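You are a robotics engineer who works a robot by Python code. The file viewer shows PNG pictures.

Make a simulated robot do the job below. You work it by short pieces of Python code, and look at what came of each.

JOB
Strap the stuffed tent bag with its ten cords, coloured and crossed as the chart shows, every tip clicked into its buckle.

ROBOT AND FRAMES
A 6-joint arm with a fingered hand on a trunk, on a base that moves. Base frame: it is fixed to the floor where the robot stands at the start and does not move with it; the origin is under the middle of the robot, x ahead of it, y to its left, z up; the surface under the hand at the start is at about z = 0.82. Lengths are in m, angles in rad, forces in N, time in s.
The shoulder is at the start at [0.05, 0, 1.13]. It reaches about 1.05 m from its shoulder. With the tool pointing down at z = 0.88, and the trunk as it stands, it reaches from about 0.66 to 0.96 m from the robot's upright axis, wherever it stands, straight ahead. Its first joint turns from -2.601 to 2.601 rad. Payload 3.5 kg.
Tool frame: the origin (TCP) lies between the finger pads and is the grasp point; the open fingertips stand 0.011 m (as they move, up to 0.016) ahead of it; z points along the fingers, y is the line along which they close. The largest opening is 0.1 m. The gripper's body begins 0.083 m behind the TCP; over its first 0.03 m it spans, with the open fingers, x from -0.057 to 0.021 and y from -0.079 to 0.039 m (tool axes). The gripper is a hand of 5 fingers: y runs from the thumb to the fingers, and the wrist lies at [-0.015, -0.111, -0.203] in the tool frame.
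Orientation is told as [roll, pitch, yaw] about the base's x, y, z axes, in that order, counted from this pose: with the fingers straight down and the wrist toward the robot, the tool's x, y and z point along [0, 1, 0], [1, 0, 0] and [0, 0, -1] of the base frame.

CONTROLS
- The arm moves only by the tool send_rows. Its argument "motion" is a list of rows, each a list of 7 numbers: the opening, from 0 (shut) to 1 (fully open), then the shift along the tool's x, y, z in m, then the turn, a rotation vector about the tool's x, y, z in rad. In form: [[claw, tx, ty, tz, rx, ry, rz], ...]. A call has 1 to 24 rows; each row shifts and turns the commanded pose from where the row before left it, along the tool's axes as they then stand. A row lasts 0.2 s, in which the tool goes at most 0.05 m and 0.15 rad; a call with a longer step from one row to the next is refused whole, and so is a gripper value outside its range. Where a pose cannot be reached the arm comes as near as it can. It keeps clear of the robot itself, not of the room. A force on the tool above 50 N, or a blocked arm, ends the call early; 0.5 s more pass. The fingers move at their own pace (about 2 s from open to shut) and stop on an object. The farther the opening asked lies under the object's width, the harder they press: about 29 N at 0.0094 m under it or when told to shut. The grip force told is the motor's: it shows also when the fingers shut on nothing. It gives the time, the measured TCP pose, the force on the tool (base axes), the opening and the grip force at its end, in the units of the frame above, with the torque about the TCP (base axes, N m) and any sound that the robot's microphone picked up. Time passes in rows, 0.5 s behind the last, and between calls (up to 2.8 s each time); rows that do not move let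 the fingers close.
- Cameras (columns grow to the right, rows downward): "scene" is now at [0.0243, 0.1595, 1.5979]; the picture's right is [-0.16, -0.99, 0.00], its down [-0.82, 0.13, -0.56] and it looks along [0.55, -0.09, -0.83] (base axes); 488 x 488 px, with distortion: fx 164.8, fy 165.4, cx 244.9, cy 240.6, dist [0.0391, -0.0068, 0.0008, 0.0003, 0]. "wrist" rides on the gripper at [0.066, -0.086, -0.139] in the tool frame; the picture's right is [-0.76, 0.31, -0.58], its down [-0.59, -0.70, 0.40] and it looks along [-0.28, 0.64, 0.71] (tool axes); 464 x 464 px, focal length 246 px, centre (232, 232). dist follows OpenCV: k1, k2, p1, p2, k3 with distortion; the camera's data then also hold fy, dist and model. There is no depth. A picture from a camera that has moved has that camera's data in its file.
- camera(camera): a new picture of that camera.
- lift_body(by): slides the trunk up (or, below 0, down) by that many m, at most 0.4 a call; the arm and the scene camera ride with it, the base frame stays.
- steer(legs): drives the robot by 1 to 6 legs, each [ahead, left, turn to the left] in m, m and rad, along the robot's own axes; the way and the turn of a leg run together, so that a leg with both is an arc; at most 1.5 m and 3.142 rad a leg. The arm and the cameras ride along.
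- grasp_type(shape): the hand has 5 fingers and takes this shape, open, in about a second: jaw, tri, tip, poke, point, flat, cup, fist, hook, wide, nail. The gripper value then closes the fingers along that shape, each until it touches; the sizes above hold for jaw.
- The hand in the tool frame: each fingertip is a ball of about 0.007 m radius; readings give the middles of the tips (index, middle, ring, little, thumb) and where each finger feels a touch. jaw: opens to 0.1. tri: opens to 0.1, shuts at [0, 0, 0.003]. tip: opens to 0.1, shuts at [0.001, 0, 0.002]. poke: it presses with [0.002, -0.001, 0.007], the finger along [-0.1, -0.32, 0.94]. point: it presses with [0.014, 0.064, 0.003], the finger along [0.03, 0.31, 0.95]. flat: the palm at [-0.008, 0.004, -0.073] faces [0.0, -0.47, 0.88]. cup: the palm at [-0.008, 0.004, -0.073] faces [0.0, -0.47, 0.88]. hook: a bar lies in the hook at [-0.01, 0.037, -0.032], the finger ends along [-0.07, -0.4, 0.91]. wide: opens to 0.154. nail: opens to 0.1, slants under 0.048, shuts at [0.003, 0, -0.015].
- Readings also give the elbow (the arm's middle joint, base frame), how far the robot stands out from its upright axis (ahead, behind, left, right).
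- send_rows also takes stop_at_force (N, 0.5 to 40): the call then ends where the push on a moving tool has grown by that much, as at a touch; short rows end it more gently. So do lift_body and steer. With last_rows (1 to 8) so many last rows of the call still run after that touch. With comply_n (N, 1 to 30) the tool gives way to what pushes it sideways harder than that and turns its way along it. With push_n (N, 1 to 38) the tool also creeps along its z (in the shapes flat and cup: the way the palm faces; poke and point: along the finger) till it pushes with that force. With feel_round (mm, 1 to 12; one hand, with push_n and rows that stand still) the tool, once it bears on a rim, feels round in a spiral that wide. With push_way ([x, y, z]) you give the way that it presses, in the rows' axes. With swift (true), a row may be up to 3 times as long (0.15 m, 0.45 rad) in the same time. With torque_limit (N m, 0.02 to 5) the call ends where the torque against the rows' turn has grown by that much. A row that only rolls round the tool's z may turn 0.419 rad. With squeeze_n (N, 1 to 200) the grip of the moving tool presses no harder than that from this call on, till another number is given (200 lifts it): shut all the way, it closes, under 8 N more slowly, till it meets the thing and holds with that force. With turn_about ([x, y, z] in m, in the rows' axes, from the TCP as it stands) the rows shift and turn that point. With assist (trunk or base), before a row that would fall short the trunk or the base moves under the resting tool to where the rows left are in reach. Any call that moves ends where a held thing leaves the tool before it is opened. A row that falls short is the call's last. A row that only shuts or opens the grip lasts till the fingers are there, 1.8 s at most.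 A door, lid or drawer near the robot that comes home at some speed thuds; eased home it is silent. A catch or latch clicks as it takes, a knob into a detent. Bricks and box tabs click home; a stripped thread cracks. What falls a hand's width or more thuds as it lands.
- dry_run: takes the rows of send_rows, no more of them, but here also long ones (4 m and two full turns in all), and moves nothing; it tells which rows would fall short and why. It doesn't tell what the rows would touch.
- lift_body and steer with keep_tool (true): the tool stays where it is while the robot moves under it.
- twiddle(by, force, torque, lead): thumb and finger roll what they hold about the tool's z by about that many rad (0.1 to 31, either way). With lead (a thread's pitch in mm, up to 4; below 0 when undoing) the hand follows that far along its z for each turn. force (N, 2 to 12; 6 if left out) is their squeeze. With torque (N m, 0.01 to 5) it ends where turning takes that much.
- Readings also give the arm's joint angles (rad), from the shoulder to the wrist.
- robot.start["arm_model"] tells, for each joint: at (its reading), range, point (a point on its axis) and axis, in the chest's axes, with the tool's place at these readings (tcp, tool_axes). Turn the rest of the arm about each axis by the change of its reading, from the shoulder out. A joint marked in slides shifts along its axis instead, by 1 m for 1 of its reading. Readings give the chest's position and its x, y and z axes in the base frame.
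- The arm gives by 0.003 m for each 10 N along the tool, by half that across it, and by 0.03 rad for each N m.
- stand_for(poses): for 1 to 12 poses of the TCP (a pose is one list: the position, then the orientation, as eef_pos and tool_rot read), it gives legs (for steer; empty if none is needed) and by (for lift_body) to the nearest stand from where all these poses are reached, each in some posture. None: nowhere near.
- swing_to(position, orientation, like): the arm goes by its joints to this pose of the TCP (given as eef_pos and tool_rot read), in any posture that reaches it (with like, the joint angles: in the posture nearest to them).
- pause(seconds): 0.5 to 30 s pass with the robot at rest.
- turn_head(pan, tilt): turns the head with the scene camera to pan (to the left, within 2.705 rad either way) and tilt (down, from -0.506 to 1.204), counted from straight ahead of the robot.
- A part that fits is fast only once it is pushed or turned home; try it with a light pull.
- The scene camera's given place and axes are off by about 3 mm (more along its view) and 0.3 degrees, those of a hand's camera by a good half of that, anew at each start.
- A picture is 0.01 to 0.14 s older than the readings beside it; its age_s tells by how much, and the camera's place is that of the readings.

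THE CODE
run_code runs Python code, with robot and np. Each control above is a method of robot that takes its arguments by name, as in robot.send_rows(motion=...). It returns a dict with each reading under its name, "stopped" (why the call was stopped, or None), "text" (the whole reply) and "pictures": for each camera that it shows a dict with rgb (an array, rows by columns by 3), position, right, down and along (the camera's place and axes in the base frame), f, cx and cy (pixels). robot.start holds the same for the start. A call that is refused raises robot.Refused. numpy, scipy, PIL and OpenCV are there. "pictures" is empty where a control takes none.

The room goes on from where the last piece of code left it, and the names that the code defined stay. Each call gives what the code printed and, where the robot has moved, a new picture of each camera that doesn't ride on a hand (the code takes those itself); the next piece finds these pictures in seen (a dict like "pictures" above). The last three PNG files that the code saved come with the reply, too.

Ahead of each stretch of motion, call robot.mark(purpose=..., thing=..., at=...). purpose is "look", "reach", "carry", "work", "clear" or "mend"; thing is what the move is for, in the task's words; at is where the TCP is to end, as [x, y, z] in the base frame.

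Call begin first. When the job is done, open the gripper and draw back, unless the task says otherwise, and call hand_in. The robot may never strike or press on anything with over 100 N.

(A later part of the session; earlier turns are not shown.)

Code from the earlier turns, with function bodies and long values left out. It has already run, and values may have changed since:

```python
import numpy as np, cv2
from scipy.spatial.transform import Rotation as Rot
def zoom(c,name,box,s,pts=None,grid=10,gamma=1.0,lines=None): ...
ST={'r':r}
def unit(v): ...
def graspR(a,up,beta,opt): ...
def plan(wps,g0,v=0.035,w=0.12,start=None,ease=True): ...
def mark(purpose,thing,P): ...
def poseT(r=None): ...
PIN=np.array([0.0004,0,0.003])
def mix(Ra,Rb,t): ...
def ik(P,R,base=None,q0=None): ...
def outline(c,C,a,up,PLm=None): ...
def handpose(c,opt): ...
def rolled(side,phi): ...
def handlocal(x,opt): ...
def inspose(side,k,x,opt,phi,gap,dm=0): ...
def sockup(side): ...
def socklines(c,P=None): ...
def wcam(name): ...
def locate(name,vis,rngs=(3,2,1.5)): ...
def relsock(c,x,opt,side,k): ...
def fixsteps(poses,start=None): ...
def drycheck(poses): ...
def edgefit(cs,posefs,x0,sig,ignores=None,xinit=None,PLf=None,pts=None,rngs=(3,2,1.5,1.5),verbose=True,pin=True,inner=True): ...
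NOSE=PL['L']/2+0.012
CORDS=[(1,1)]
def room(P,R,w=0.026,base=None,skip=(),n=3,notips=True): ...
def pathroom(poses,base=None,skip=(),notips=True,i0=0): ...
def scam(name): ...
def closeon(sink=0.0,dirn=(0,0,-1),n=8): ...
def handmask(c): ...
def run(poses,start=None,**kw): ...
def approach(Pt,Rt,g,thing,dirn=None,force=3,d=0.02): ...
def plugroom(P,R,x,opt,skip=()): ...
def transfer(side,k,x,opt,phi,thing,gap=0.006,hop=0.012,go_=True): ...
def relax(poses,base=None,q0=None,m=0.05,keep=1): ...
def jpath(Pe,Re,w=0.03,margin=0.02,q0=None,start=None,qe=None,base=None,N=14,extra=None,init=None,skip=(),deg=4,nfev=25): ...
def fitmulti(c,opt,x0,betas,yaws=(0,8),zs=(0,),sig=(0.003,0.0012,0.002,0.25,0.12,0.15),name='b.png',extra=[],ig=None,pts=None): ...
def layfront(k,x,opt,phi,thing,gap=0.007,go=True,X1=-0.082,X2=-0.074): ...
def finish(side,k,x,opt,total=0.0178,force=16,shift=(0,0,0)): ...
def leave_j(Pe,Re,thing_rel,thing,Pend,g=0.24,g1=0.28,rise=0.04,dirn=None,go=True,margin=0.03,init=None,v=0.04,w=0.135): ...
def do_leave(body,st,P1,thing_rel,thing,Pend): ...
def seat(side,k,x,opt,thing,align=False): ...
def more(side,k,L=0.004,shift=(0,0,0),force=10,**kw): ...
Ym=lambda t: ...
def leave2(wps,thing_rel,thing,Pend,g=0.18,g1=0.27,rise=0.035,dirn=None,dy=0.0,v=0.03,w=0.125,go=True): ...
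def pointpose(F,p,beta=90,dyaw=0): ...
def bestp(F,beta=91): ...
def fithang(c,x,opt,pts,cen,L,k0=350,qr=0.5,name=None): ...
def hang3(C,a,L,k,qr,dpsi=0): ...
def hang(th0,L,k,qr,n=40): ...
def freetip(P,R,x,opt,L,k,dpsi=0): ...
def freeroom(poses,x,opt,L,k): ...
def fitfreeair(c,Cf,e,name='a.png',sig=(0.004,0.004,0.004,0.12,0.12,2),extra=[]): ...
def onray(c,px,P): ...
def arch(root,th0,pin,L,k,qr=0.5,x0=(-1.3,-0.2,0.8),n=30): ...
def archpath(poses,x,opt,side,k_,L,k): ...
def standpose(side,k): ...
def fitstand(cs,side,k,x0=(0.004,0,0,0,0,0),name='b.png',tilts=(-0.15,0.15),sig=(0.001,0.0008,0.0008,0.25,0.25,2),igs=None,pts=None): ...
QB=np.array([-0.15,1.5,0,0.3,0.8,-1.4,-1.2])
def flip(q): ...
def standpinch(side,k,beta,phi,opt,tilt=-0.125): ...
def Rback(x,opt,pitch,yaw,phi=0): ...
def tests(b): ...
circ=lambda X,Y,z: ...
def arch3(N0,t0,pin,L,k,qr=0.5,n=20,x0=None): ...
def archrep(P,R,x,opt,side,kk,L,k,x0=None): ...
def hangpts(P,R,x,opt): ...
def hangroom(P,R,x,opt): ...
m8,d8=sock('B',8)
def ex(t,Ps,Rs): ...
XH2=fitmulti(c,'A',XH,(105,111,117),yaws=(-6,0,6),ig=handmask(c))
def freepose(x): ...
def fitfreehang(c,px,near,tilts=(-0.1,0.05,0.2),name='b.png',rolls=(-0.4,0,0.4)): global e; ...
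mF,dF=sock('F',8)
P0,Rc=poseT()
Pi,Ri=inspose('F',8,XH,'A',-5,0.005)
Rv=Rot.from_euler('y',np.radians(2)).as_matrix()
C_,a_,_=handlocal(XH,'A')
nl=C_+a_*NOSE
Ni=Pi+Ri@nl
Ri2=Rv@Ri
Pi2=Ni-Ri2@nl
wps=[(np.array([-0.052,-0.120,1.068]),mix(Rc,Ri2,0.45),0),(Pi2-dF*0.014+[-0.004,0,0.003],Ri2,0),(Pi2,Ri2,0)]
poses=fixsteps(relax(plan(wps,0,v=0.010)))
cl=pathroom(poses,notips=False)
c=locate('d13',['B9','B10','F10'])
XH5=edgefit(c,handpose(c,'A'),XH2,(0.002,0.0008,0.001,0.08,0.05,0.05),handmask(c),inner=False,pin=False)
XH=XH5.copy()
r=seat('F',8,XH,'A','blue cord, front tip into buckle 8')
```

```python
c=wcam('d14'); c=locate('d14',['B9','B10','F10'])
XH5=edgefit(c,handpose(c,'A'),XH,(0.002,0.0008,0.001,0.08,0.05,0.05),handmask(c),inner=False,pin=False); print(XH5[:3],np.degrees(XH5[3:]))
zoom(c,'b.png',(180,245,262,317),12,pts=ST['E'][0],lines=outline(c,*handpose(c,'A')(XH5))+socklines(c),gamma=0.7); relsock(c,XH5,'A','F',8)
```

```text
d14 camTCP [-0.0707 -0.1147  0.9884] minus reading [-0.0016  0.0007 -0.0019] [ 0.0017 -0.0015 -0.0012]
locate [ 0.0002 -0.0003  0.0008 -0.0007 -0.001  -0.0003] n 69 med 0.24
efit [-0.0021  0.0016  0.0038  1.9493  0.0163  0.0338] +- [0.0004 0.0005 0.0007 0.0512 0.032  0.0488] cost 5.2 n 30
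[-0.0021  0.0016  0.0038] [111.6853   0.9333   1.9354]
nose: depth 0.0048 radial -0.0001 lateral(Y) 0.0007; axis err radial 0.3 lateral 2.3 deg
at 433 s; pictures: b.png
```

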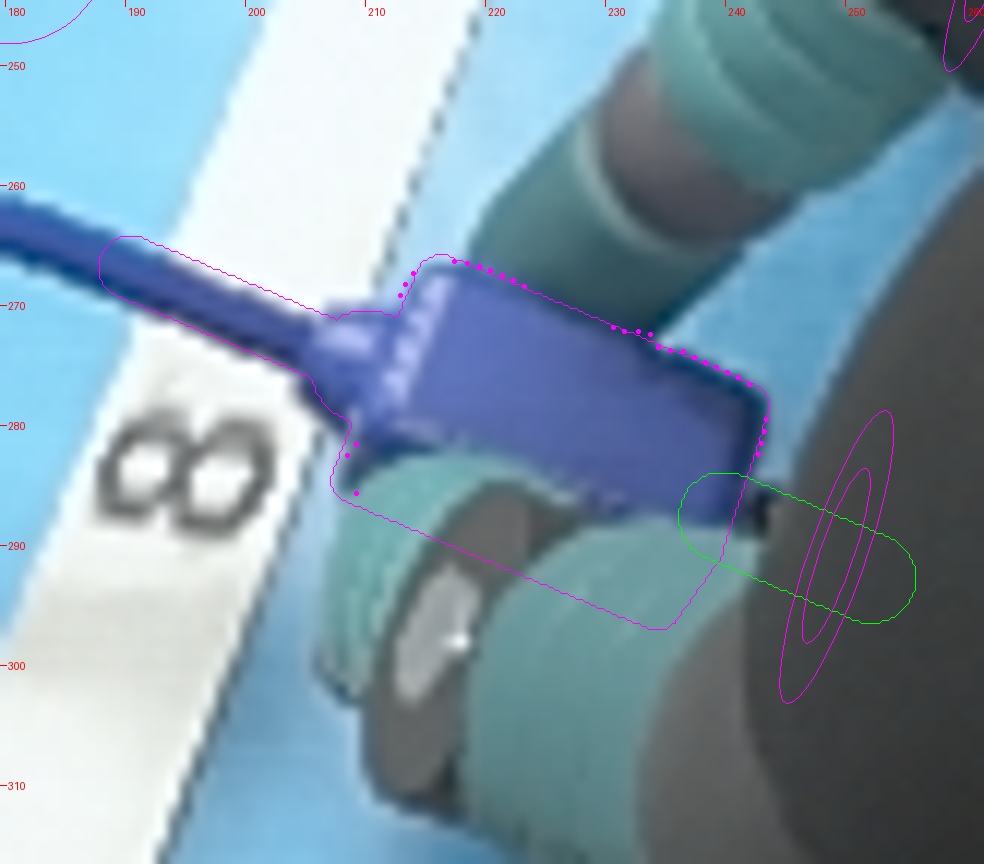

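```python
r=finish('F',8,XH5,'A',total=0.0172); print(r['fingertips'])
```

```text
>> touch: [[0.0023, 0.0089, 0.0021], -, -, -, [0.003, -0.0055, 0.0037]]
  >> heard: snap
t 435.0 P [-0.0748 -0.1162  0.982 ] z [ 0.97  0.08 -0.22] y [ 0.06 -0.99 -0.11] F(T) [ 4.8 -2.   9. ] w 0.006 gf 19.7 q [-0.87, 1.27, 0.0, 0.14, 1.78, 1.4, 0.22]
depth 0.0134
[[0.0018, 0.0111, 0.0033], [-0.0084, -0.0161, -0.0502], [-0.0231, -0.0193, -0.0556], [-0.0314, -0.0168, -0.063], [0.0026, -0.0098, 0.003]]
at 435 s; pictures: scene
```

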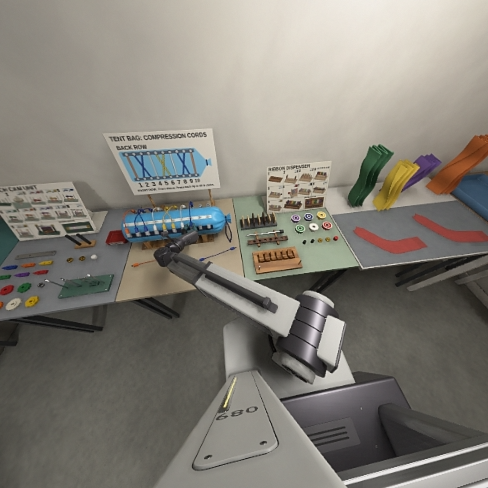

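```python
c=wcam('d15'); c=locate('d15',['B9','B10','F10']); xs=fitstand(c,'B',8,x0=(0.004,0,0,-0.1,0,0),name='b.png'); print(np.degrees(xs[3:]))
fS=standpose('B',8); C,a,up=fS(xs); Rg=graspR(a,rolled('B',15),38,'A'); Pg=C-a*0.003-Rg@PIN; print(ik(Pg,Rg,None,QB),room(Pg,Rg,0.025,notips=False))
CORDS.append((8,8))
P0,Rc=poseT(); st=ST['cmd']; dirn=unit(-Rc[:,2]*0.8+np.array([0,0,1.0])); P1=P0+dirn*0.05
print([room(P0+dirn*s_,Rc,0.022,n=3,notips=False,skip=[('F',8)]) for s_ in (0,0.01,0.02,0.035)])
Pe=Pg+np.array([0.004,0,0.05]); Re=mix(Rg,graspR(d8,rolled('B',15),40,'A'),0.4)
ex2=lambda t,Ps,Rs: np.maximum(0,np.minimum(1.085,1.02+0.35*np.minimum(t,1-t))-Ps[:,2])*6
PR=jpath(Pe,Re,w=0.026,margin=0.03,start=(P1,Rc),qe=QB,extra=ex2,N=20,deg=5,q0=np.array(ST['r']['joint angles']))
body=fixsteps(plan([(P,R,0.2) for P,R in PR],0.2,v=0.04,w=0.135,start=(P0,Rc))); body=[(P,R,0.22 if i<4 else 0.27) for i,(P,R,_) in enumerate(body)]
q=None
for P,R,g in body: q,ok=ik(P,R,None,q); print(P.round(3),q[3:].round(2),ok,room(P,R,g/10,n=2,notips=False))
CORDS.remove((8,8)); drycheck(body)
```

```text
d15 camTCP [-0.0753 -0.1163  0.9811] minus reading [-0.0005 -0.0001 -0.0009] [ 0.0002  0.0011 -0.0013]
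locate [ 0.0003  0.0003  0.0008 -0.0002 -0.0013  0.0004] n 66 med 0.23
   -12.3 [ 0.0033  0.0009 -0.    ] [-12.4   2.6] -2.4
   -12.1 [0.0032 0.001  0.    ] [-12.2   2.6] -2.1
   -8.4 [ 0.0041 -0.     -0.    ] [-4.4 -0.7] 40.0
efit [ 0.0032  0.001   0.     -0.217   0.0456 -0.0372] +- [0.0009 0.0006 0.0003 0.0402 0.0169 0.0283] cost 9.5 n 54
C [ 0.0706 -0.1168  0.991 ] a [ 0.38    0.045  -0.9239]
[-12.4325   2.6138  -2.1292]
(array([-0.2616,  1.5228,  0.    ,  0.3197,  0.8272, -1.4075, -1.0868]), True) [(0.009, 'thumb', 'bag'), (0.015, 'index', 'plugB7'), (0.017, 'thumb', 'B8')]
[[(0.004, 'index', 'bag'), (0.007, 'index2', 'F9'), (0.008, 'thumb', 'bag')], [(0.012, 'thumb', 'plugF7'), (0.012, 'index', 'F8'), (0.013, 'thumb', 'F8')], [(0.017, 'thumb', 'plugF7'), (0.018, 'index', 'F8'), (0.019, 'thumb', 'F8')], [(0.027, 'thumb', 'plugF7'), (0.029, 'index', 'F8'), (0.031, 'thumb', 'F8')]]
[-0.093 -0.117  1.003] [0.13 1.78 1.43 0.2 ] True [(0.015, 'index', 'plugF8'), (0.018, 'thumb', 'plugF8')]
[-0.101 -0.118  1.029] [0.11 1.77 1.42 0.15] True [(0.036, 'index', 'plugF8'), (0.038, 'thumb', 'plugF8')]
[-0.092 -0.118  1.045] [0.09 1.71 1.31 0.07] True [(0.044, 'index', 'plugF8'), (0.044, 'index', 'cord8')]
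[-0.083 -0.119  1.06 ] [ 0.07  1.64  1.19 -0.  ] True [(0.052, 'index', 'cord8'), (0.052, 'curl', 'F9')]
[-0.075 -0.119  1.073] [ 0.05  1.58  1.06 -0.07] True [(0.055, 'curl', 'plugF8'), (0.059, 'curl', 'F9')]
[-0.066 -0.119  1.084] [ 0.04  1.52  0.93 -0.13] True [(0.059, 'curl', 'plugF8'), (0.063, 'curl', 'cord8')]
[-0.058 -0.119  1.092] [ 0.03  1.46  0.78 -0.18] True [(0.064, 'curl', 'plugF8'), (0.065, 'curl', 'cord8')]
[-0.05  -0.118  1.097] [ 0.02  1.42  0.63 -0.24] True [(0.067, 'curl', 'cord8'), (0.069, 'thumb', 'cord8')]
[-0.042 -0.118  1.1  ] [ 0.02  1.37  0.47 -0.3 ] True [(0.068, 'thumb', 'cord8'), (0.068, 'curl', 'cord8')]
[-0.034 -0.117  1.101] [ 0.02  1.33  0.31 -0.36] True [(0.066, 'thumb', 'cord8'), (0.069, 'curl', 'cord8')]
[-0.026 -0.117  1.101] [ 0.03  1.3   0.15 -0.41] True [(0.062, 'thumb', 'cord8'), (0.068, 'thumb2', 'cord8')]
[-0.018 -0.117  1.101] [ 0.04  1.31 -0.02 -0.51] True [(0.059, 'thumb', 'cord8'), (0.065, 'thumb2', 'cord8')]
[-0.009 -0.117  1.1  ] [ 0.05  1.25 -0.18 -0.54] True [(0.056, 'thumb', 'cord8'), (0.062, 'thumb2', 'cord8')]
[-0.001 -0.117  1.1  ] [ 0.07  1.22 -0.33 -0.6 ] True [(0.054, 'thumb', 'cord8'), (0.06, 'thumb2', 'cord8')]
[ 0.008 -0.117  1.098] [ 0.09  1.19 -0.48 -0.65] True [(0.052, 'thumb', 'cord8'), (0.059, 'thumb2', 'cord8')]
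[ 0.016 -0.117  1.097] [ 0.11  1.15 -0.62 -0.7 ] True [(0.05, 'thumb', 'cord8'), (0.058, 'thumb2', 'cord8')]
[ 0.024 -0.118  1.094] [ 0.14  1.12 -0.75 -0.75] True [(0.048, 'thumb', 'cord8'), (0.057, 'thumb2', 'cord8')]
[ 0.032 -0.118  1.09 ] [ 0.16  1.07 -0.87 -0.8 ] True [(0.046, 'thumb', 'cord8'), (0.056, 'thumb2', 'cord8')]
[ 0.04  -0.118  1.084] [ 0.19  1.03 -0.99 -0.84] True [(0.043, 'thumb', 'cord8'), (0.054, 'thumb2', 'cord8')]
[ 0.048 -0.118  1.077] [ 0.22  0.97 -1.1  -0.89] True [(0.041, 'thumb', 'cord8'), (0.052, 'thumb2', 'cord8')]
[ 0.056 -0.118  1.069] [ 0.25  0.92 -1.2  -0.94] True [(0.038, 'thumb', 'cord8'), (0.051, 'thumb2', 'cord8')]
[ 0.064 -0.117  1.06 ] [ 0.28  0.86 -1.29 -0.99] True [(0.035, 'thumb', 'cord8'), (0.048, 'thumb2', 'cord8')]
[ 0.071 -0.118  1.051] [ 0.3   0.82 -1.36 -1.04] True [(0.035, 'thumb', 'cord8'), (0.045, 'index', 'cord8')]
[ 0.075 -0.118  1.046] [ 0.31  0.79 -1.4  -1.08] True [(0.034, 'thumb', 'cord8'), (0.042, 'index', 'cord8')]
rows 24 bad [] slide 0.019 0.31 J6 -1.4 1.43 J5 0.79 1.78 J7 -1.08 0.2
every row is in reach
at 435 s; pictures: scene, b.png
```

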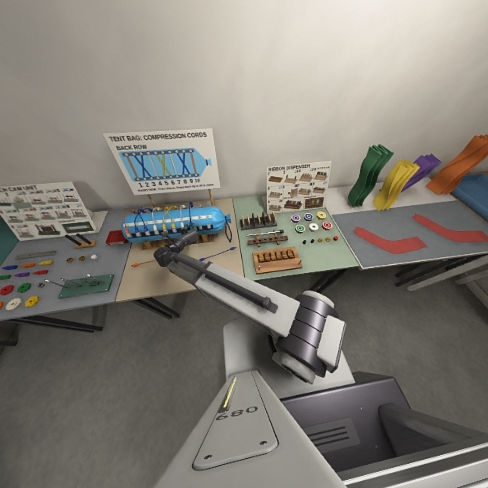

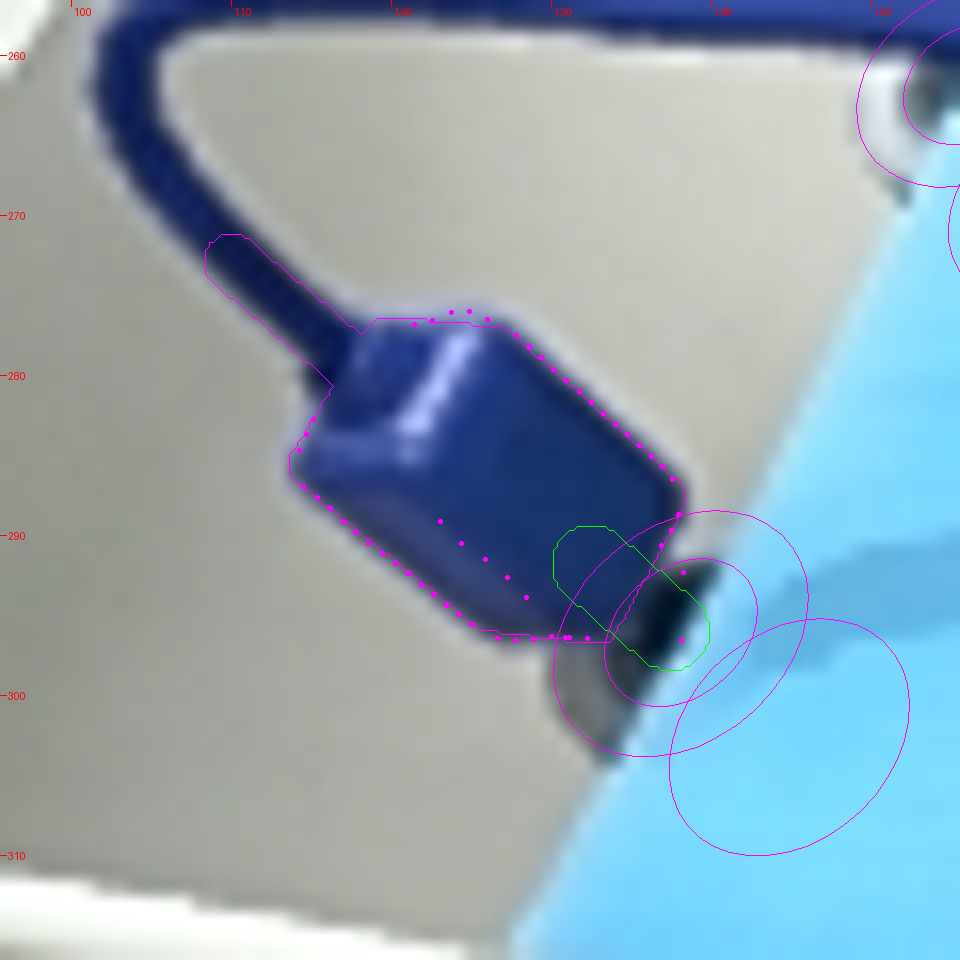

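```python
Pa=P0-dF*0.0008
mark('clear','blue cord, front tip in buckle 8',P1); r=run([(Pa,Rc,0.22)],start=st); print(r['fingertips'])
mark('reach','blue cord, back tip',Pe); r=run(body,start=(Pa,Rc))
c=wcam('e0'); c=locate('e0',['B9','B10']); xs2=fitstand(c,'B',8,x0=xs,name='b.png'); print(np.degrees(xs2[3:])); zoom(c,'a.png',(0,0,464,464),2,lines=socklines(c))
```

```text
>> touch: [[0.0022, 0.008, 0.0034], -, -, -, [0.0027, -0.0061, 0.0045]]
t 435.7 P [-0.0743 -0.1162  0.9822] z [ 0.97  0.08 -0.23] y [ 0.06 -0.99 -0.11] F(T) [-0.6  0.2  0.1] w 0.0089 gf 0.1 q [-0.87, 1.27, 0.0, 0.14, 1.78, 1.4, 0.21]
[[0.0012, 0.0137, 0.0033], [-0.0084, -0.0161, -0.0502], [-0.0228, -0.0197, -0.0552], [-0.0327, -0.0167, -0.0634], [0.003, -0.013, 0.004]]
t 441.8 P [ 0.0756 -0.1166  1.0476] z [-0.19  0.19 -0.96] y [0.21 0.97 0.15] F(T) [ 0.6 -0.4 -0.4] w 0.0251 gf 0.1 q [-0.26, 1.59, 0.0, 0.31, 0.8, -1.4, -1.08]
e0 camTCP [ 0.0751 -0.1161  1.0451] minus reading [-0.0005  0.0005 -0.0025] [0.0022 0.002  0.    ]
locate [ 0.0009 -0.0005  0.0002 -0.0005 -0.0009 -0.0003] n 54 med 0.16
   -6.0 [ 0.0032  0.0005 -0.0004] [-18.8   5.7] 71.9
   -5.9 [ 0.0031  0.0001 -0.0007] [-18.1   6.5] -7.6
   -5.7 [ 0.0036  0.0007 -0.0008] [-16.6   6.3] -4.0
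efit [ 0.0031  0.0002 -0.0005 -0.3298  0.116   1.4047] +- [0.0009 0.0004 0.0007 0.0224 0.0279 0.0469] cost 3.7 n 23
C [ 0.0723 -0.1189  0.9914] a [ 0.2798  0.1099 -0.9538]
[-18.8934   6.649   80.4857]
at 442 s; pictures: scene, b.png, a.png
```

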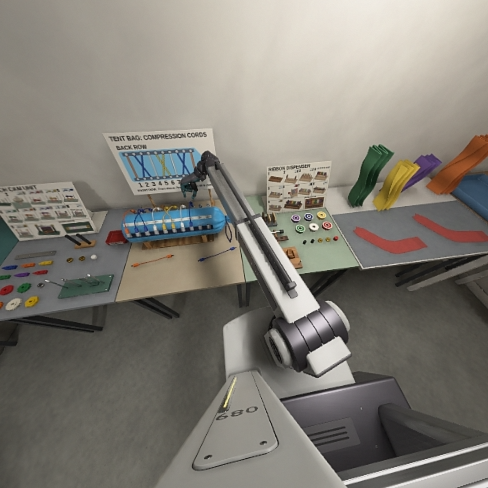

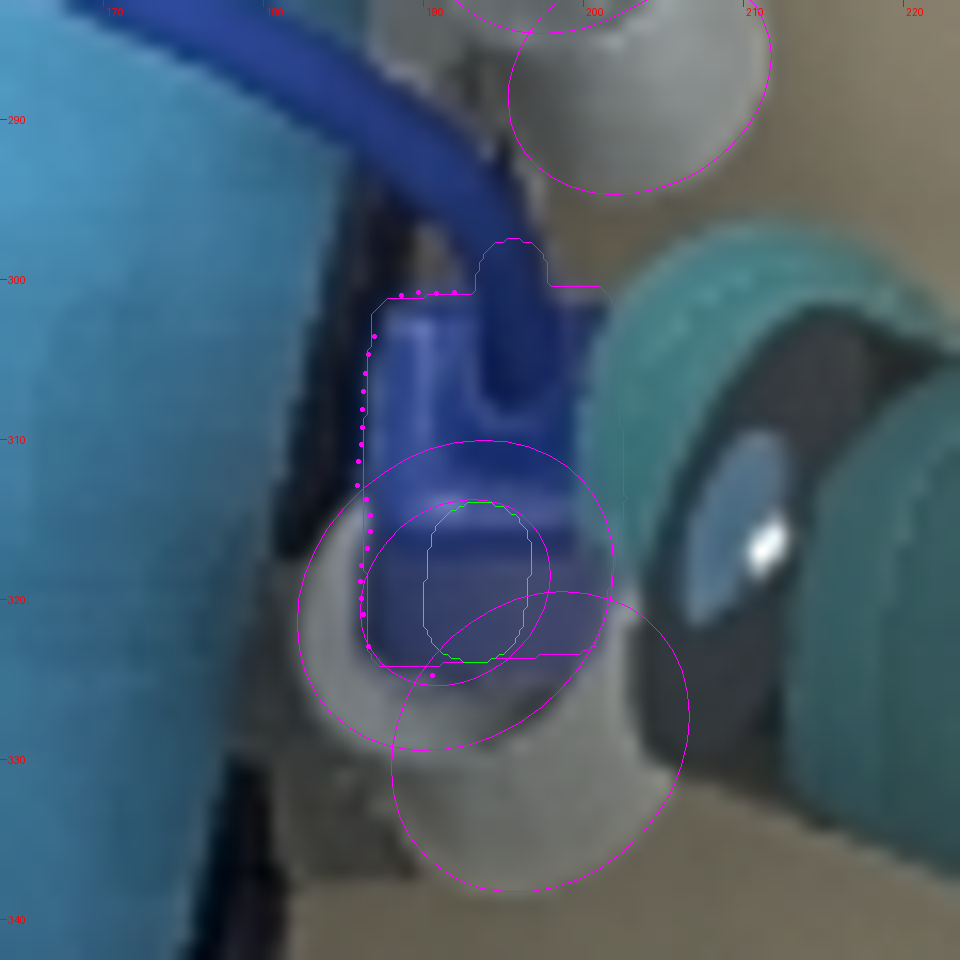

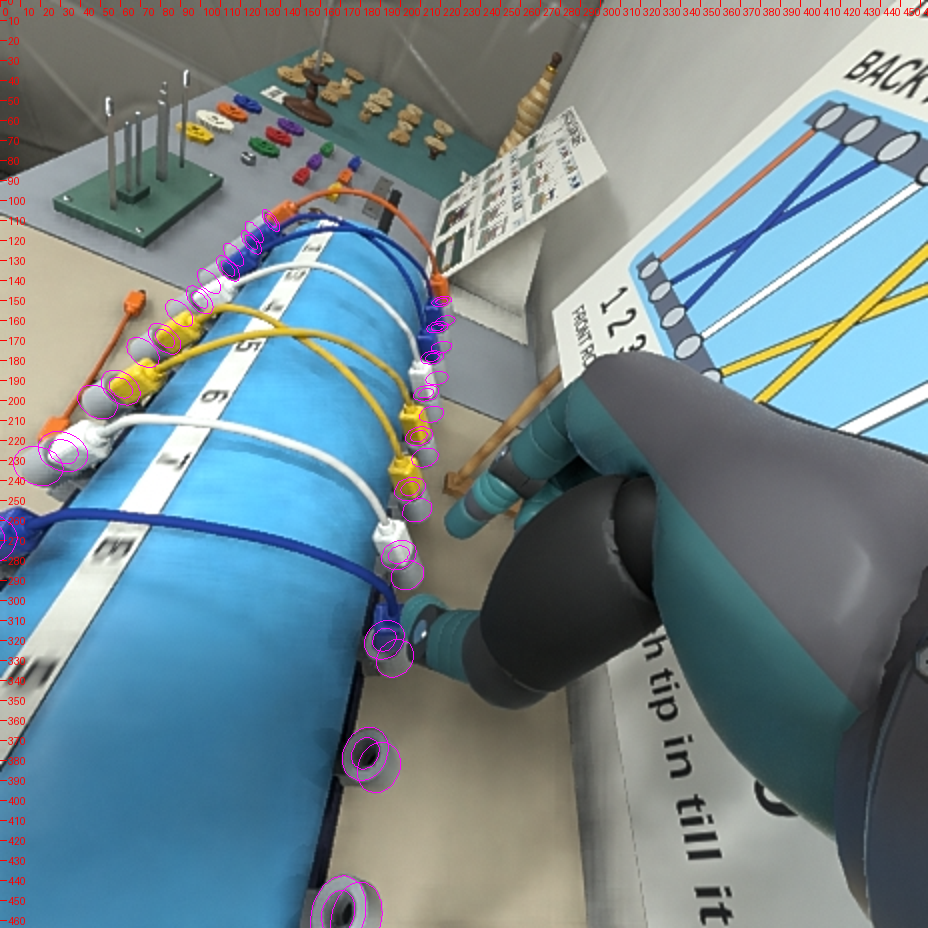

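```python
xs3=np.array([0.0033,0.0003,-0.0006,np.tan(np.radians(-17)),np.tan(np.radians(6)),np.radians(-6)]); C,a,up=fS(xs3); print(C,a)
for beta in (30,33,36,39):
  for phi in (5,10,15):
    u=rolled('B',phi); R=graspR(a,u,beta,'A'); P=C-a*0.003-R@PIN; q,ok=ik(P,R)
    P2,R2=inspose('B',9,np.array([0.002,0.001,0.003,np.radians(beta+4),0,0]),'A',phi,-0.0135); q2,ok2=ik(P2,R2)
    print(beta,phi,ok,q[3:].round(3),room(P,R,0.026,n=2,notips=False),'|',ok2,q2[3:].round(2),room(P2,R2,0.012,n=2,notips=False))
s=scam('e0s'); zoom(s,'a.png',(140,185,220,245),12,lines=socklines(s))
```

```text
[ 0.072  -0.1187  0.9911] [ 0.3008  0.1003 -0.9484]
30 5 False [ 0.338  0.787 -1.502 -1.242] [(0.013, 'thumb', 'bag'), (0.014, 'thumb', 'B9')] | True [ 0.28  0.67 -1.32 -1.34] [(0.001, 'index', 'B9'), (0.002, 'thumb', 'B9')]
30 10 True [ 0.326  0.814 -1.443 -1.191] [(0.011, 'thumb', 'bag'), (0.015, 'thumb', 'B9')] | True [ 0.27  0.71 -1.27 -1.31] [(0.001, 'index', 'B9'), (0.002, 'thumb', 'B9')]
30 15 True [ 0.313  0.839 -1.381 -1.14 ] [(0.01, 'thumb', 'bag'), (0.015, 'thumb', 'B9')] | True [ 0.26  0.75 -1.21 -1.27] [(0.001, 'index', 'B9'), (0.002, 'thumb', 'B9')]
33 5 False [ 0.348  0.801 -1.541 -1.216] [(0.013, 'thumb', 'bag'), (0.014, 'thumb', 'B9')] | True [ 0.29  0.68 -1.37 -1.31] [(0.001, 'index', 'B9'), (0.002, 'thumb', 'B9')]
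33 10 False [ 0.335  0.831 -1.482 -1.167] [(0.011, 'thumb', 'bag'), (0.015, 'thumb', 'B9')] | True [ 0.28  0.72 -1.31 -1.28] [(0.001, 'index', 'B9'), (0.002, 'thumb', 'B9')]
33 15 True [ 0.322  0.858 -1.42  -1.118] [(0.01, 'thumb', 'bag'), (0.015, 'thumb', 'B9')] | True [ 0.27  0.77 -1.26 -1.25] [(0.001, 'index', 'B9'), (0.002, 'thumb', 'B9')]
36 5 False [ 0.358  0.816 -1.579 -1.19 ] [(0.013, 'thumb', 'bag'), (0.014, 'thumb', 'B9')] | True [ 0.3   0.69 -1.41 -1.29] [(0.001, 'index', 'B9'), (0.002, 'thumb', 'B9')]
36 10 False [ 0.345  0.848 -1.52  -1.142] [(0.011, 'thumb', 'bag'), (0.015, 'thumb', 'B9')] | True [ 0.29  0.74 -1.35 -1.26] [(0.001, 'index', 'B9'), (0.002, 'thumb', 'B9')]
36 15 False [ 0.332  0.877 -1.458 -1.096] [(0.01, 'thumb', 'bag'), (0.015, 'thumb', 'B9')] | True [ 0.28  0.78 -1.3  -1.23] [(0.001, 'index', 'B9'), (0.002, 'thumb', 'B9')]
39 5 False [ 0.368  0.832 -1.617 -1.163] [(0.013, 'thumb', 'bag'), (0.014, 'j6', 'chart')] | True [ 0.31  0.71 -1.45 -1.26] [(0.001, 'index', 'B9'), (0.002, 'thumb', 'B9')]
39 10 False [ 0.355  0.866 -1.557 -1.117] [(0.011, 'thumb', 'bag'), (0.015, 'thumb', 'B9')] | True [ 0.3   0.75 -1.4  -1.23] [(0.001, 'index', 'B9'), (0.002, 'thumb', 'B9')]
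39 15 False [ 0.341  0.897 -1.496 -1.073] [(0.01, 'thumb', 'bag'), (0.015, 'thumb', 'B9')] | True [ 0.29  0.8  -1.34 -1.21] [(0.001, 'index', 'B9'), (0.002, 'thumb', 'B9')]
at 442 s; pictures: a.png
```

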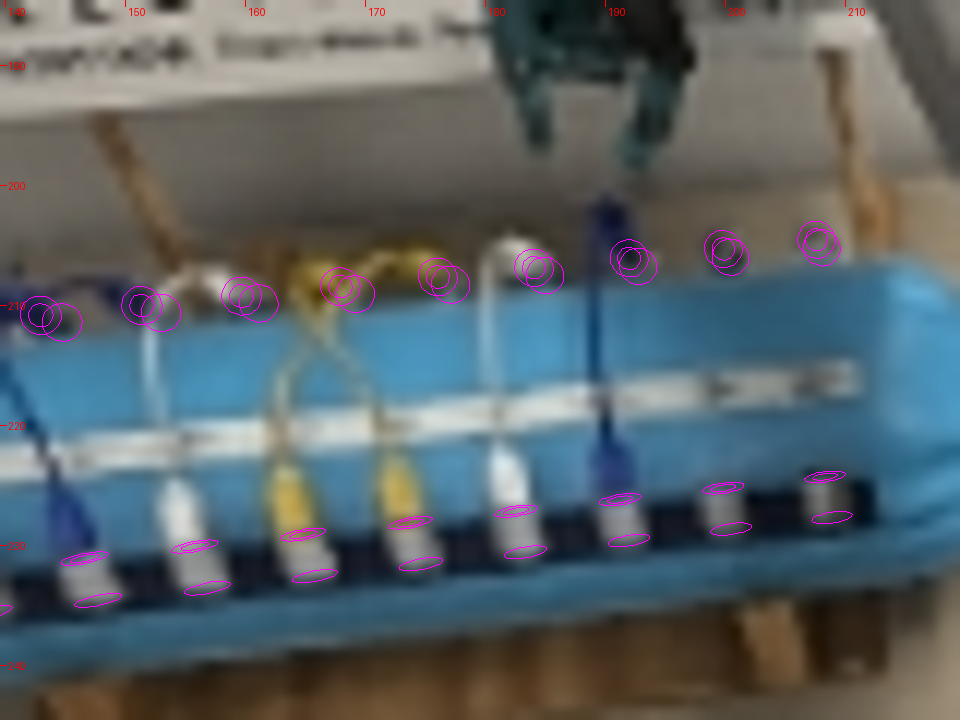

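```python
a2=unit(a-[0,0.025,0]); Rg=graspR(a2,rolled('B',11),31,'A'); Pg=C-a*0.003-Rg@PIN; print(ik(Pg,Rg))
r=approach(Pg,Rg,0.26,'blue cord, back tip',dirn=unit([0.1,0,1]),force=3,d=0.02)
c2=wcam('e1'); c2=locate('e1',['B9','B10']); xs4=fitstand(c2,'B',8,x0=xs3,name='b.png',tilts=(-0.08,0.08),sig=(0.001,0.0008,0.0008,0.1,0.1,0.2)); C,a,up=fS(xs4); Pc,Rcc=c2['tool']; print(np.degrees(xs4[3:]),Rcc.T@(C-Pc))
```

```text
(array([-0.2657,  1.5294,  0.    ,  0.3251,  0.8024, -1.4359, -1.1514]), True)
[(0.023, 'index', 'plugB7'), (0.021, 'index', 'plugB7'), (0.019, 'index', 'plugB7'), (0.015, 'thumb', 'bag'), (0.011, 'thumb', 'bag')]
rows 10 bad [] slide 0.314 0.326 J6 -1.45 -1.41 J5 0.8 0.8 J7 -1.15 -1.09
every row is in reach
t 444.3 P [ 0.0703 -0.1217  0.9984] z [-0.23  0.15 -0.96] y [0.14 0.98 0.12] F(T) [-0.5  0.6  1. ] w 0.0251 gf 0.0 q [-0.26, 1.53, 0.0, 0.32, 0.8, -1.44, -1.16]
[[0.0004, 0.0206, 0.0037], [-0.0079, -0.0116, -0.0333], [-0.0239, -0.0172, -0.041], [-0.0329, -0.0157, -0.0492], [-0.0005, -0.0204, 0.0029]]
e1 camTCP [ 0.0718 -0.1203  0.9978] minus reading [ 0.0015  0.0014 -0.0006] [ 0.0023 -0.0039 -0.0007]
locate [-0.0005 -0.0012  0.0001 -0.0006  0.0004 -0.0003] n 93 med 0.23
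   -14.6 [ 0.003  -0.0002 -0.0015] [-19.5   4.9] -9.0
   -14.6 [ 0.003  -0.0002 -0.0015] [-19.5   4.9] -8.9
   -14.6 [ 0.003  -0.0002 -0.0015] [-19.5   4.9] -9.0
efit [ 0.003  -0.0002 -0.0015 -0.354   0.0862 -0.1569] +- [0.0008 0.0003 0.0005 0.0087 0.0235 0.0228] cost 7.0 n 54
C [ 0.0724 -0.1192  0.9915] a [ 0.2597  0.0813 -0.9623]
[-20.2844   4.9372  -8.9911] [-0.0023  0.0017  0.0062]
at 444 s; pictures: scene, b.png
```

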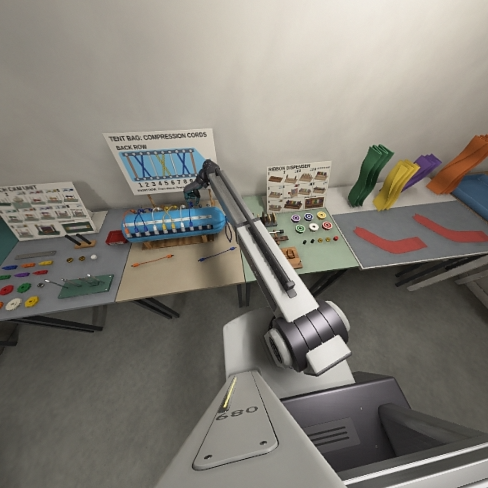

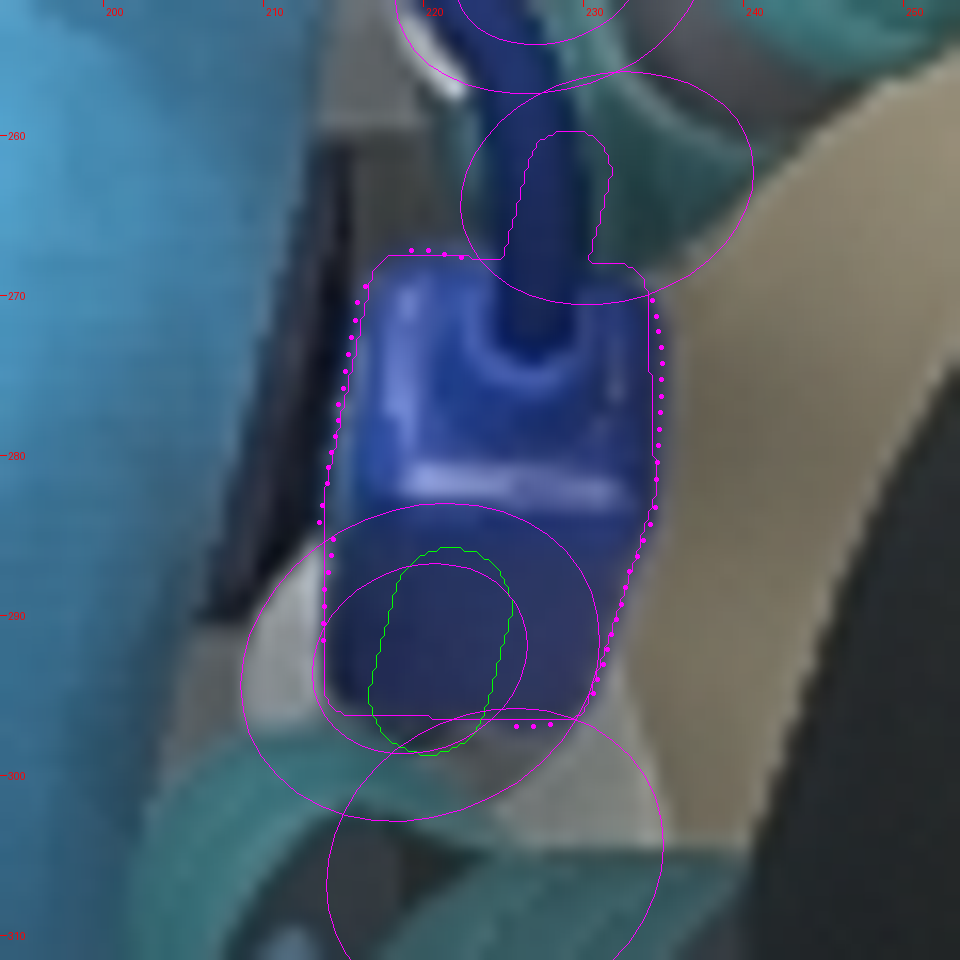

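```python
dv=Rcc@np.array([-0.0012,0.001,0.0008]); mark('reach','blue cord, back tip',Pc+dv); r=closeon(np.linalg.norm(dv),unit(dv))
c3=wcam('e2'); c3=locate('e2',['B9','B10']); Pc,Rcc=c3['tool']; Cl=Rcc.T@(C-Pc); print(Cl)
XH=fitmulti(c3,'A',[Cl[0],0.001,Cl[2],np.radians(32),0,np.radians(-8)],(26,32,38),yaws=(-6,0,6),ig=handmask(c3),extra=socklines(c3))
print(XH[:3],np.degrees(XH[3:])); relsock(c3,XH,'A','B',8)
```

```text
>> mean force: [-1.2, -0.38, 1.12]
  >> touch: [[0.0008, 0.0103, 0.0026], -, -, -, [0.0008, -0.0048, 0.0029]]
t 446.9 P [ 0.0726 -0.1194  0.9967] z [-0.23  0.15 -0.96] y [0.14 0.98 0.12] F(T) [-0.3 -0.   2. ] w 0.0087 gf 20.2 q [-0.26, 1.53, 0.0, 0.33, 0.8, -1.44, -1.16]
[[0.0021, 0.0132, 0.0034], [-0.0075, -0.0166, -0.0484], [-0.0236, -0.02, -0.054], [-0.032, -0.0171, -0.063], [0.0012, -0.0086, 0.0017]]
e2 camTCP [ 0.0725 -0.1196  0.9967] minus reading [-0.0001 -0.0003  0.    ] [-0.0003  0.0013 -0.001 ]
locate [-0.     -0.0002  0.0004  0.     -0.0001 -0.0001] n 96 med 0.24
[-0.0012 -0.      0.0056]
   -7.7 [-0.0009  0.0007  0.0046] [ 25.8   2.7 -14. ] nose [-0.011   0.0018  0.0258]
   -7.7 [-0.0009  0.0007  0.0046] [ 25.8   2.7 -14. ] nose [-0.011   0.0018  0.0258]
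   -7.7 [-0.0009  0.0007  0.0046] [ 25.9   2.7 -14. ] nose [-0.011   0.0018  0.0257]
   -6.8 [-0.0018  0.0006  0.0045] [34.5  4.9 -4.1] nose [-0.015   0.0025  0.0238]
efit [-0.0009  0.0007  0.0046  0.4479  0.0448 -0.2471] +- [0.0006 0.001  0.0013 0.0279 0.0997 0.0322] cost 1.7 n 23
[-0.0009  0.0007  0.0046] [ 25.6634   2.5668 -14.1605]
nose: depth 0.0016 radial -0.0006 lateral(Y) 0.0003; axis err radial -21.5 lateral 7.6 deg
at 447 s; pictures: scene, b.png
```

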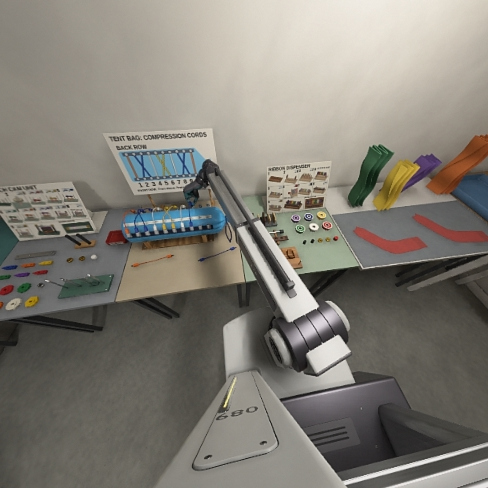

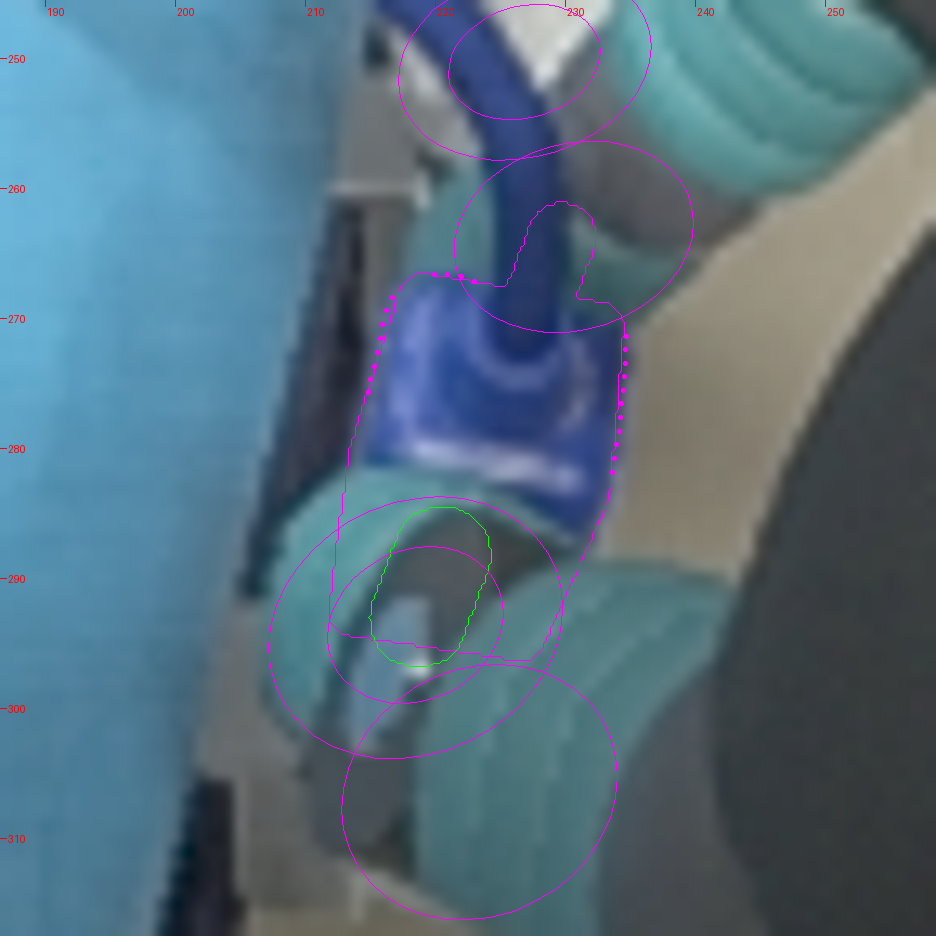

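```python
XH[3]=np.radians(27)
for ph in (-8,-4,0,4):
    P2,R2=inspose('B',9,XH,'A',ph,-0.0135); print(ph,R2[:,2].round(2),R2[:,1].round(2),ik(P2,R2)[1],room(P2,R2,0.011,n=3,notips=False))
r=transfer('B',9,XH,'A',-4,'blue cord, back tip to buckle 9',gap=0.005,hop=0.014)
c=wcam('e3'); c=locate('e3',['B8','B10'])
XH2=fitmulti(c,'A',XH,(22,28,34),yaws=(-4,2,8),ig=handmask(c),extra=socklines(c)); print(XH2[:3],np.degrees(XH2[3:])); relsock(c,XH2,'A','B',9); relsock(c,XH,'A','B',9)
```

```text
-8 [ 0.14  0.01 -0.99] [0.11 0.99 0.02] True [(0.003, 'index', 'B9'), (0.004, 'thumb', 'bag'), (0.004, 'thumb', 'B9')]
-4 [ 0.14  0.04 -0.99] [0.17 0.98 0.06] True [(0.003, 'index', 'B9'), (0.003, 'thumb', 'bag'), (0.004, 'thumb', 'B9')]
0 [ 0.14  0.07 -0.99] [0.23 0.97 0.1 ] True [(0.002, 'thumb', 'bag'), (0.003, 'index', 'B9'), (0.004, 'thumb', 'B9')]
4 [ 0.15  0.1  -0.98] [0.28 0.95 0.14] True [(0.001, 'thumb', 'bag'), (0.003, 'index', 'B9'), (0.004, 'thumb', 'B9')]
[(0.0044, 'B8'), (0.01, 'B8'), (0.0119, 'B8'), (0.0167, 'B8'), (0.0167, 'B9'), (0.013, 'B9'), (0.0099, 'B9'), (0.005, 'B9')]
room [((0.007, 'thumb', 'bag'), 7), ((0.009, 'thumb', 'bag'), 6), ((0.013, 'thumb', 'bag'), 5)]
rows 8 bad [] slide 0.23 0.322 J6 -1.43 -1.17 J5 0.62 0.79 J7 -1.29 -1.15
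every row is in reach
  >> touch: [[0.0013, 0.0093, 0.0027], -, -, -, [0.0011, -0.004, 0.0032]]
t 448.8 P [ 0.0589 -0.1631  0.9996] z [ 0.14  0.04 -0.99] y [0.17 0.98 0.06] F(T) [ 1.1  0.4 -1.7] w 0.0089 gf 20.6 q [-0.27, 1.55, 0.0, 0.23, 0.63, -1.17, -1.3]
e3 camTCP [ 0.0591 -0.1621  0.999 ] minus reading [ 0.0002  0.001  -0.0006] [ 0.0003  0.0003 -0.0015]
locate [-0.     -0.0007 -0.0004 -0.0006  0.0002 -0.0002] n 91 med 0.15
   -7.8 [-0.0011  0.0005  0.0053] [25.6  2.6 -7.9] nose [-0.0112  0.0015  0.0265]
   -7.8 [-0.0011  0.0005  0.0053] [25.6  2.6 -7.9] nose [-0.0112  0.0015  0.0265]
   -7.8 [-0.0011  0.0005  0.0053] [25.6  2.6 -7.9] nose [-0.0112  0.0015  0.0265]
   -7.8 [-0.0011  0.0005  0.0053] [25.6  2.6 -7.8] nose [-0.0112  0.0015  0.0265]
efit [-0.0011  0.0005  0.0053  0.4469  0.0453 -0.1373] +- [0.0006 0.0009 0.0013 0.0239 0.102  0.0303] cost 1.0 n 22
[-0.0011  0.0005  0.0053] [25.6051  2.594  -7.8656]
nose: depth -0.0037 radial -0.0012 lateral(Y) -0.0004; axis err radial -1.3 lateral 0.2 deg
nose: depth -0.0044 radial -0.0006 lateral(Y) -0.0003; axis err radial -0.0 lateral -0.0 deg
at 449 s; pictures: scene, b.png
```

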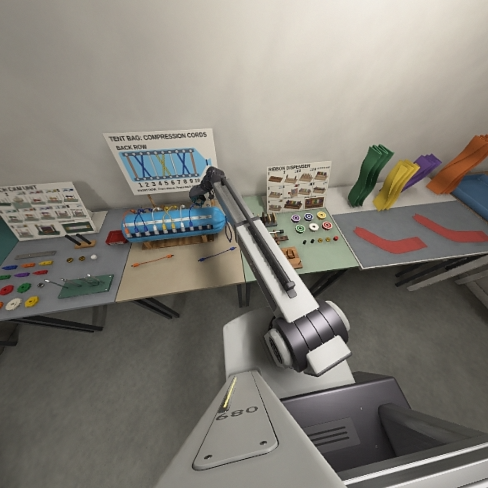

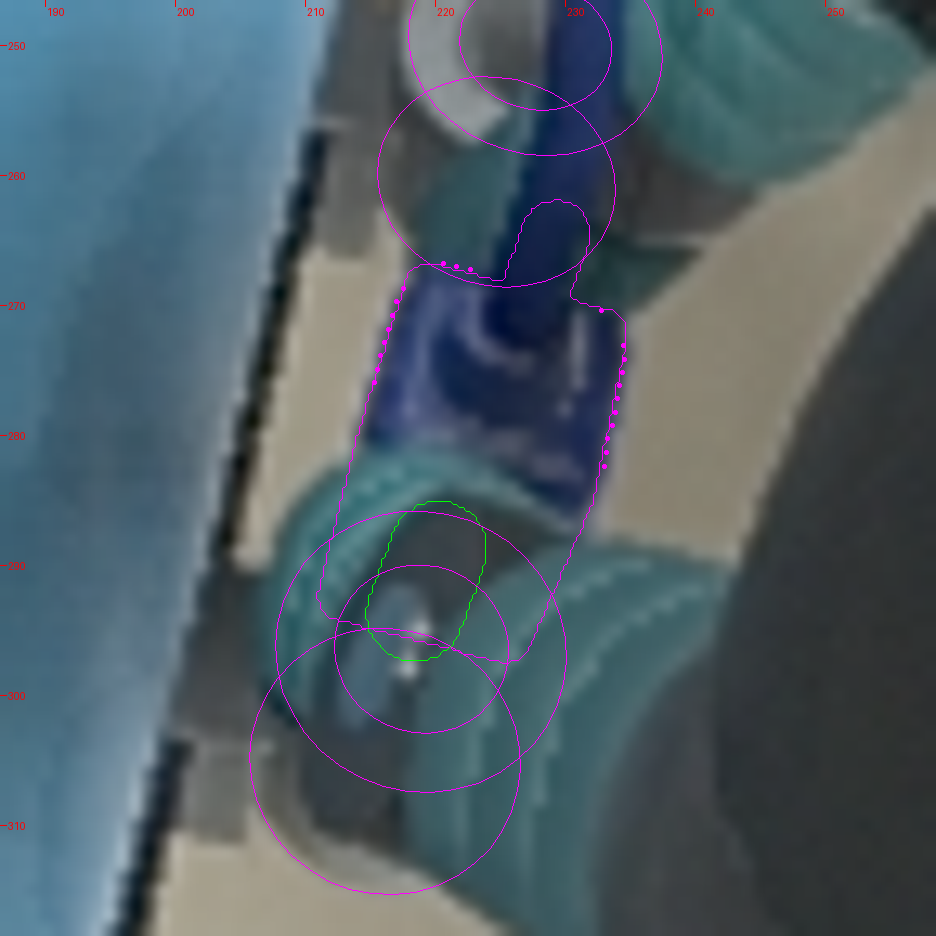

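```python
XH=XH2.copy(); XH[2]-=0.0003; r=seat('B',9,XH,'A','blue cord, back tip into buckle 9'); print(r['fingertips'])
```

```text
rows 4 bad [] slide 0.235 0.24 J6 -1.17 -1.16 J5 0.63 0.63 J7 -1.3 -1.3
  >> touch: [[0.0024, 0.0102, 0.0023], -, -, -, [0.0023, -0.0049, 0.0031]]
  >> stopped in row 4: the force on the tool changed by as much as was asked; the commanded pose now lies on the row's line, as far along as the tool got
t 450.4 P [ 0.0632 -0.1604  0.9936] z [ 0.14  0.04 -0.99] y [0.17 0.98 0.06] F(T) [-1.   0.8  1.3] w 0.0089 gf 20.0 q [-0.27, 1.55, 0.0, 0.24, 0.63, -1.17, -1.3]
depth 0.0024
NOT IN
[[0.0021, 0.0132, 0.0034], [-0.0079, -0.015, -0.0488], [-0.0224, -0.0187, -0.0545], [-0.032, -0.0171, -0.063], [0.0018, -0.0091, 0.0013]]
at 450 s; pictures: scene
```

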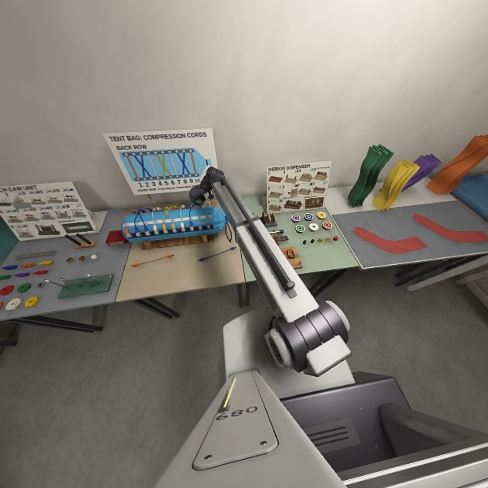

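```python
c=wcam('e4'); c=locate('e4',['B8','B10'])
XH2=fitmulti(c,'A',XH,(22,28,34),yaws=(-4,2,8),ig=handmask(c),extra=socklines(c)); print(XH2[:3],np.degrees(XH2[3:])); relsock(c,XH2,'A','B',9); relsock(c,XH,'A','B',9)
```

```text
e4 camTCP [ 0.0644 -0.1605  0.994 ] minus reading [ 0.0011 -0.0002  0.0004] [ 0.0016 -0.      0.0008]
locate [ 0.0002 -0.0005 -0.0001 -0.0001  0.     -0.0004] n 102 med 0.19
   -8.5 [-0.0003  0.0005  0.0054] [23.5  1.1 -4.4] nose [-0.0096  0.001   0.0269]
   -8.4 [-0.0003  0.0005  0.0054] [23.5  1.1 -4.4] nose [-0.0096  0.001   0.0269]
   -8.4 [-0.0003  0.0005  0.0054] [23.5  1.1 -4.4] nose [-0.0096  0.001   0.0269]
   -8.4 [-0.0003  0.0005  0.0054] [23.5  1.1 -4.4] nose [-0.0096  0.001   0.0269]
efit [-0.0003  0.0005  0.0054  0.4101  0.0188 -0.0775] +- [0.0006 0.0009 0.0013 0.02   0.1026 0.0318] cost 1.2 n 24
[-0.0003  0.0005  0.0054] [23.4993  1.0765 -4.4417]
nose: depth 0.0029 radial -0.0010 lateral(Y) 0.0011; axis err radial -3.4 lateral -0.8 deg
nose: depth 0.0029 radial 0.0009 lateral(Y) 0.0013; axis err radial -1.2 lateral 0.4 deg
at 450 s; pictures: b.png
```

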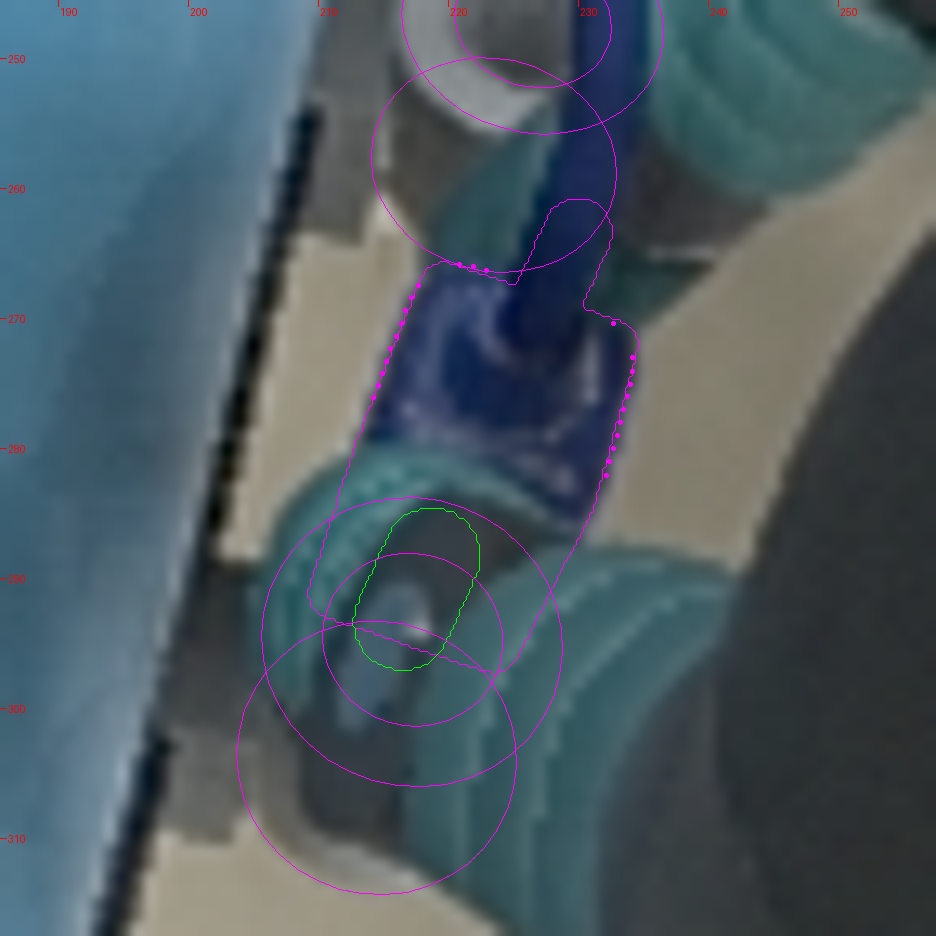

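```python
r=finish('B',9,XH2,'A',total=0.0178,shift=np.array([0,-0.0008,0])-sockup('B')*0.0005); print(r['fingertips'])
```

```text
>> touch: [[-0.0002, 0.0092, 0.0026], -, -, -, [0.0017, -0.0044, 0.0013]]
  >> heard: snap
  >> stopped in row 10: the force on the tool changed by as much as was asked; the commanded pose now lies on the row's line, as far along as the tool got
t 453.2 P [ 0.0673 -0.1622  0.9874] z [ 0.14  0.05 -0.99] y [0.16 0.98 0.07] F(T) [-4.2  1.   3.8] w 0.0154 gf 19.5 q [-0.26, 1.54, 0.0, 0.24, 0.64, -1.16, -1.32]
depth 0.0098
[[0.001, 0.0133, 0.0034], [-0.0076, -0.0148, -0.0487], [-0.0224, -0.0187, -0.0545], [-0.032, -0.0171, -0.063], [0.0025, -0.0099, 0.0025]]
at 453 s; pictures: scene
```

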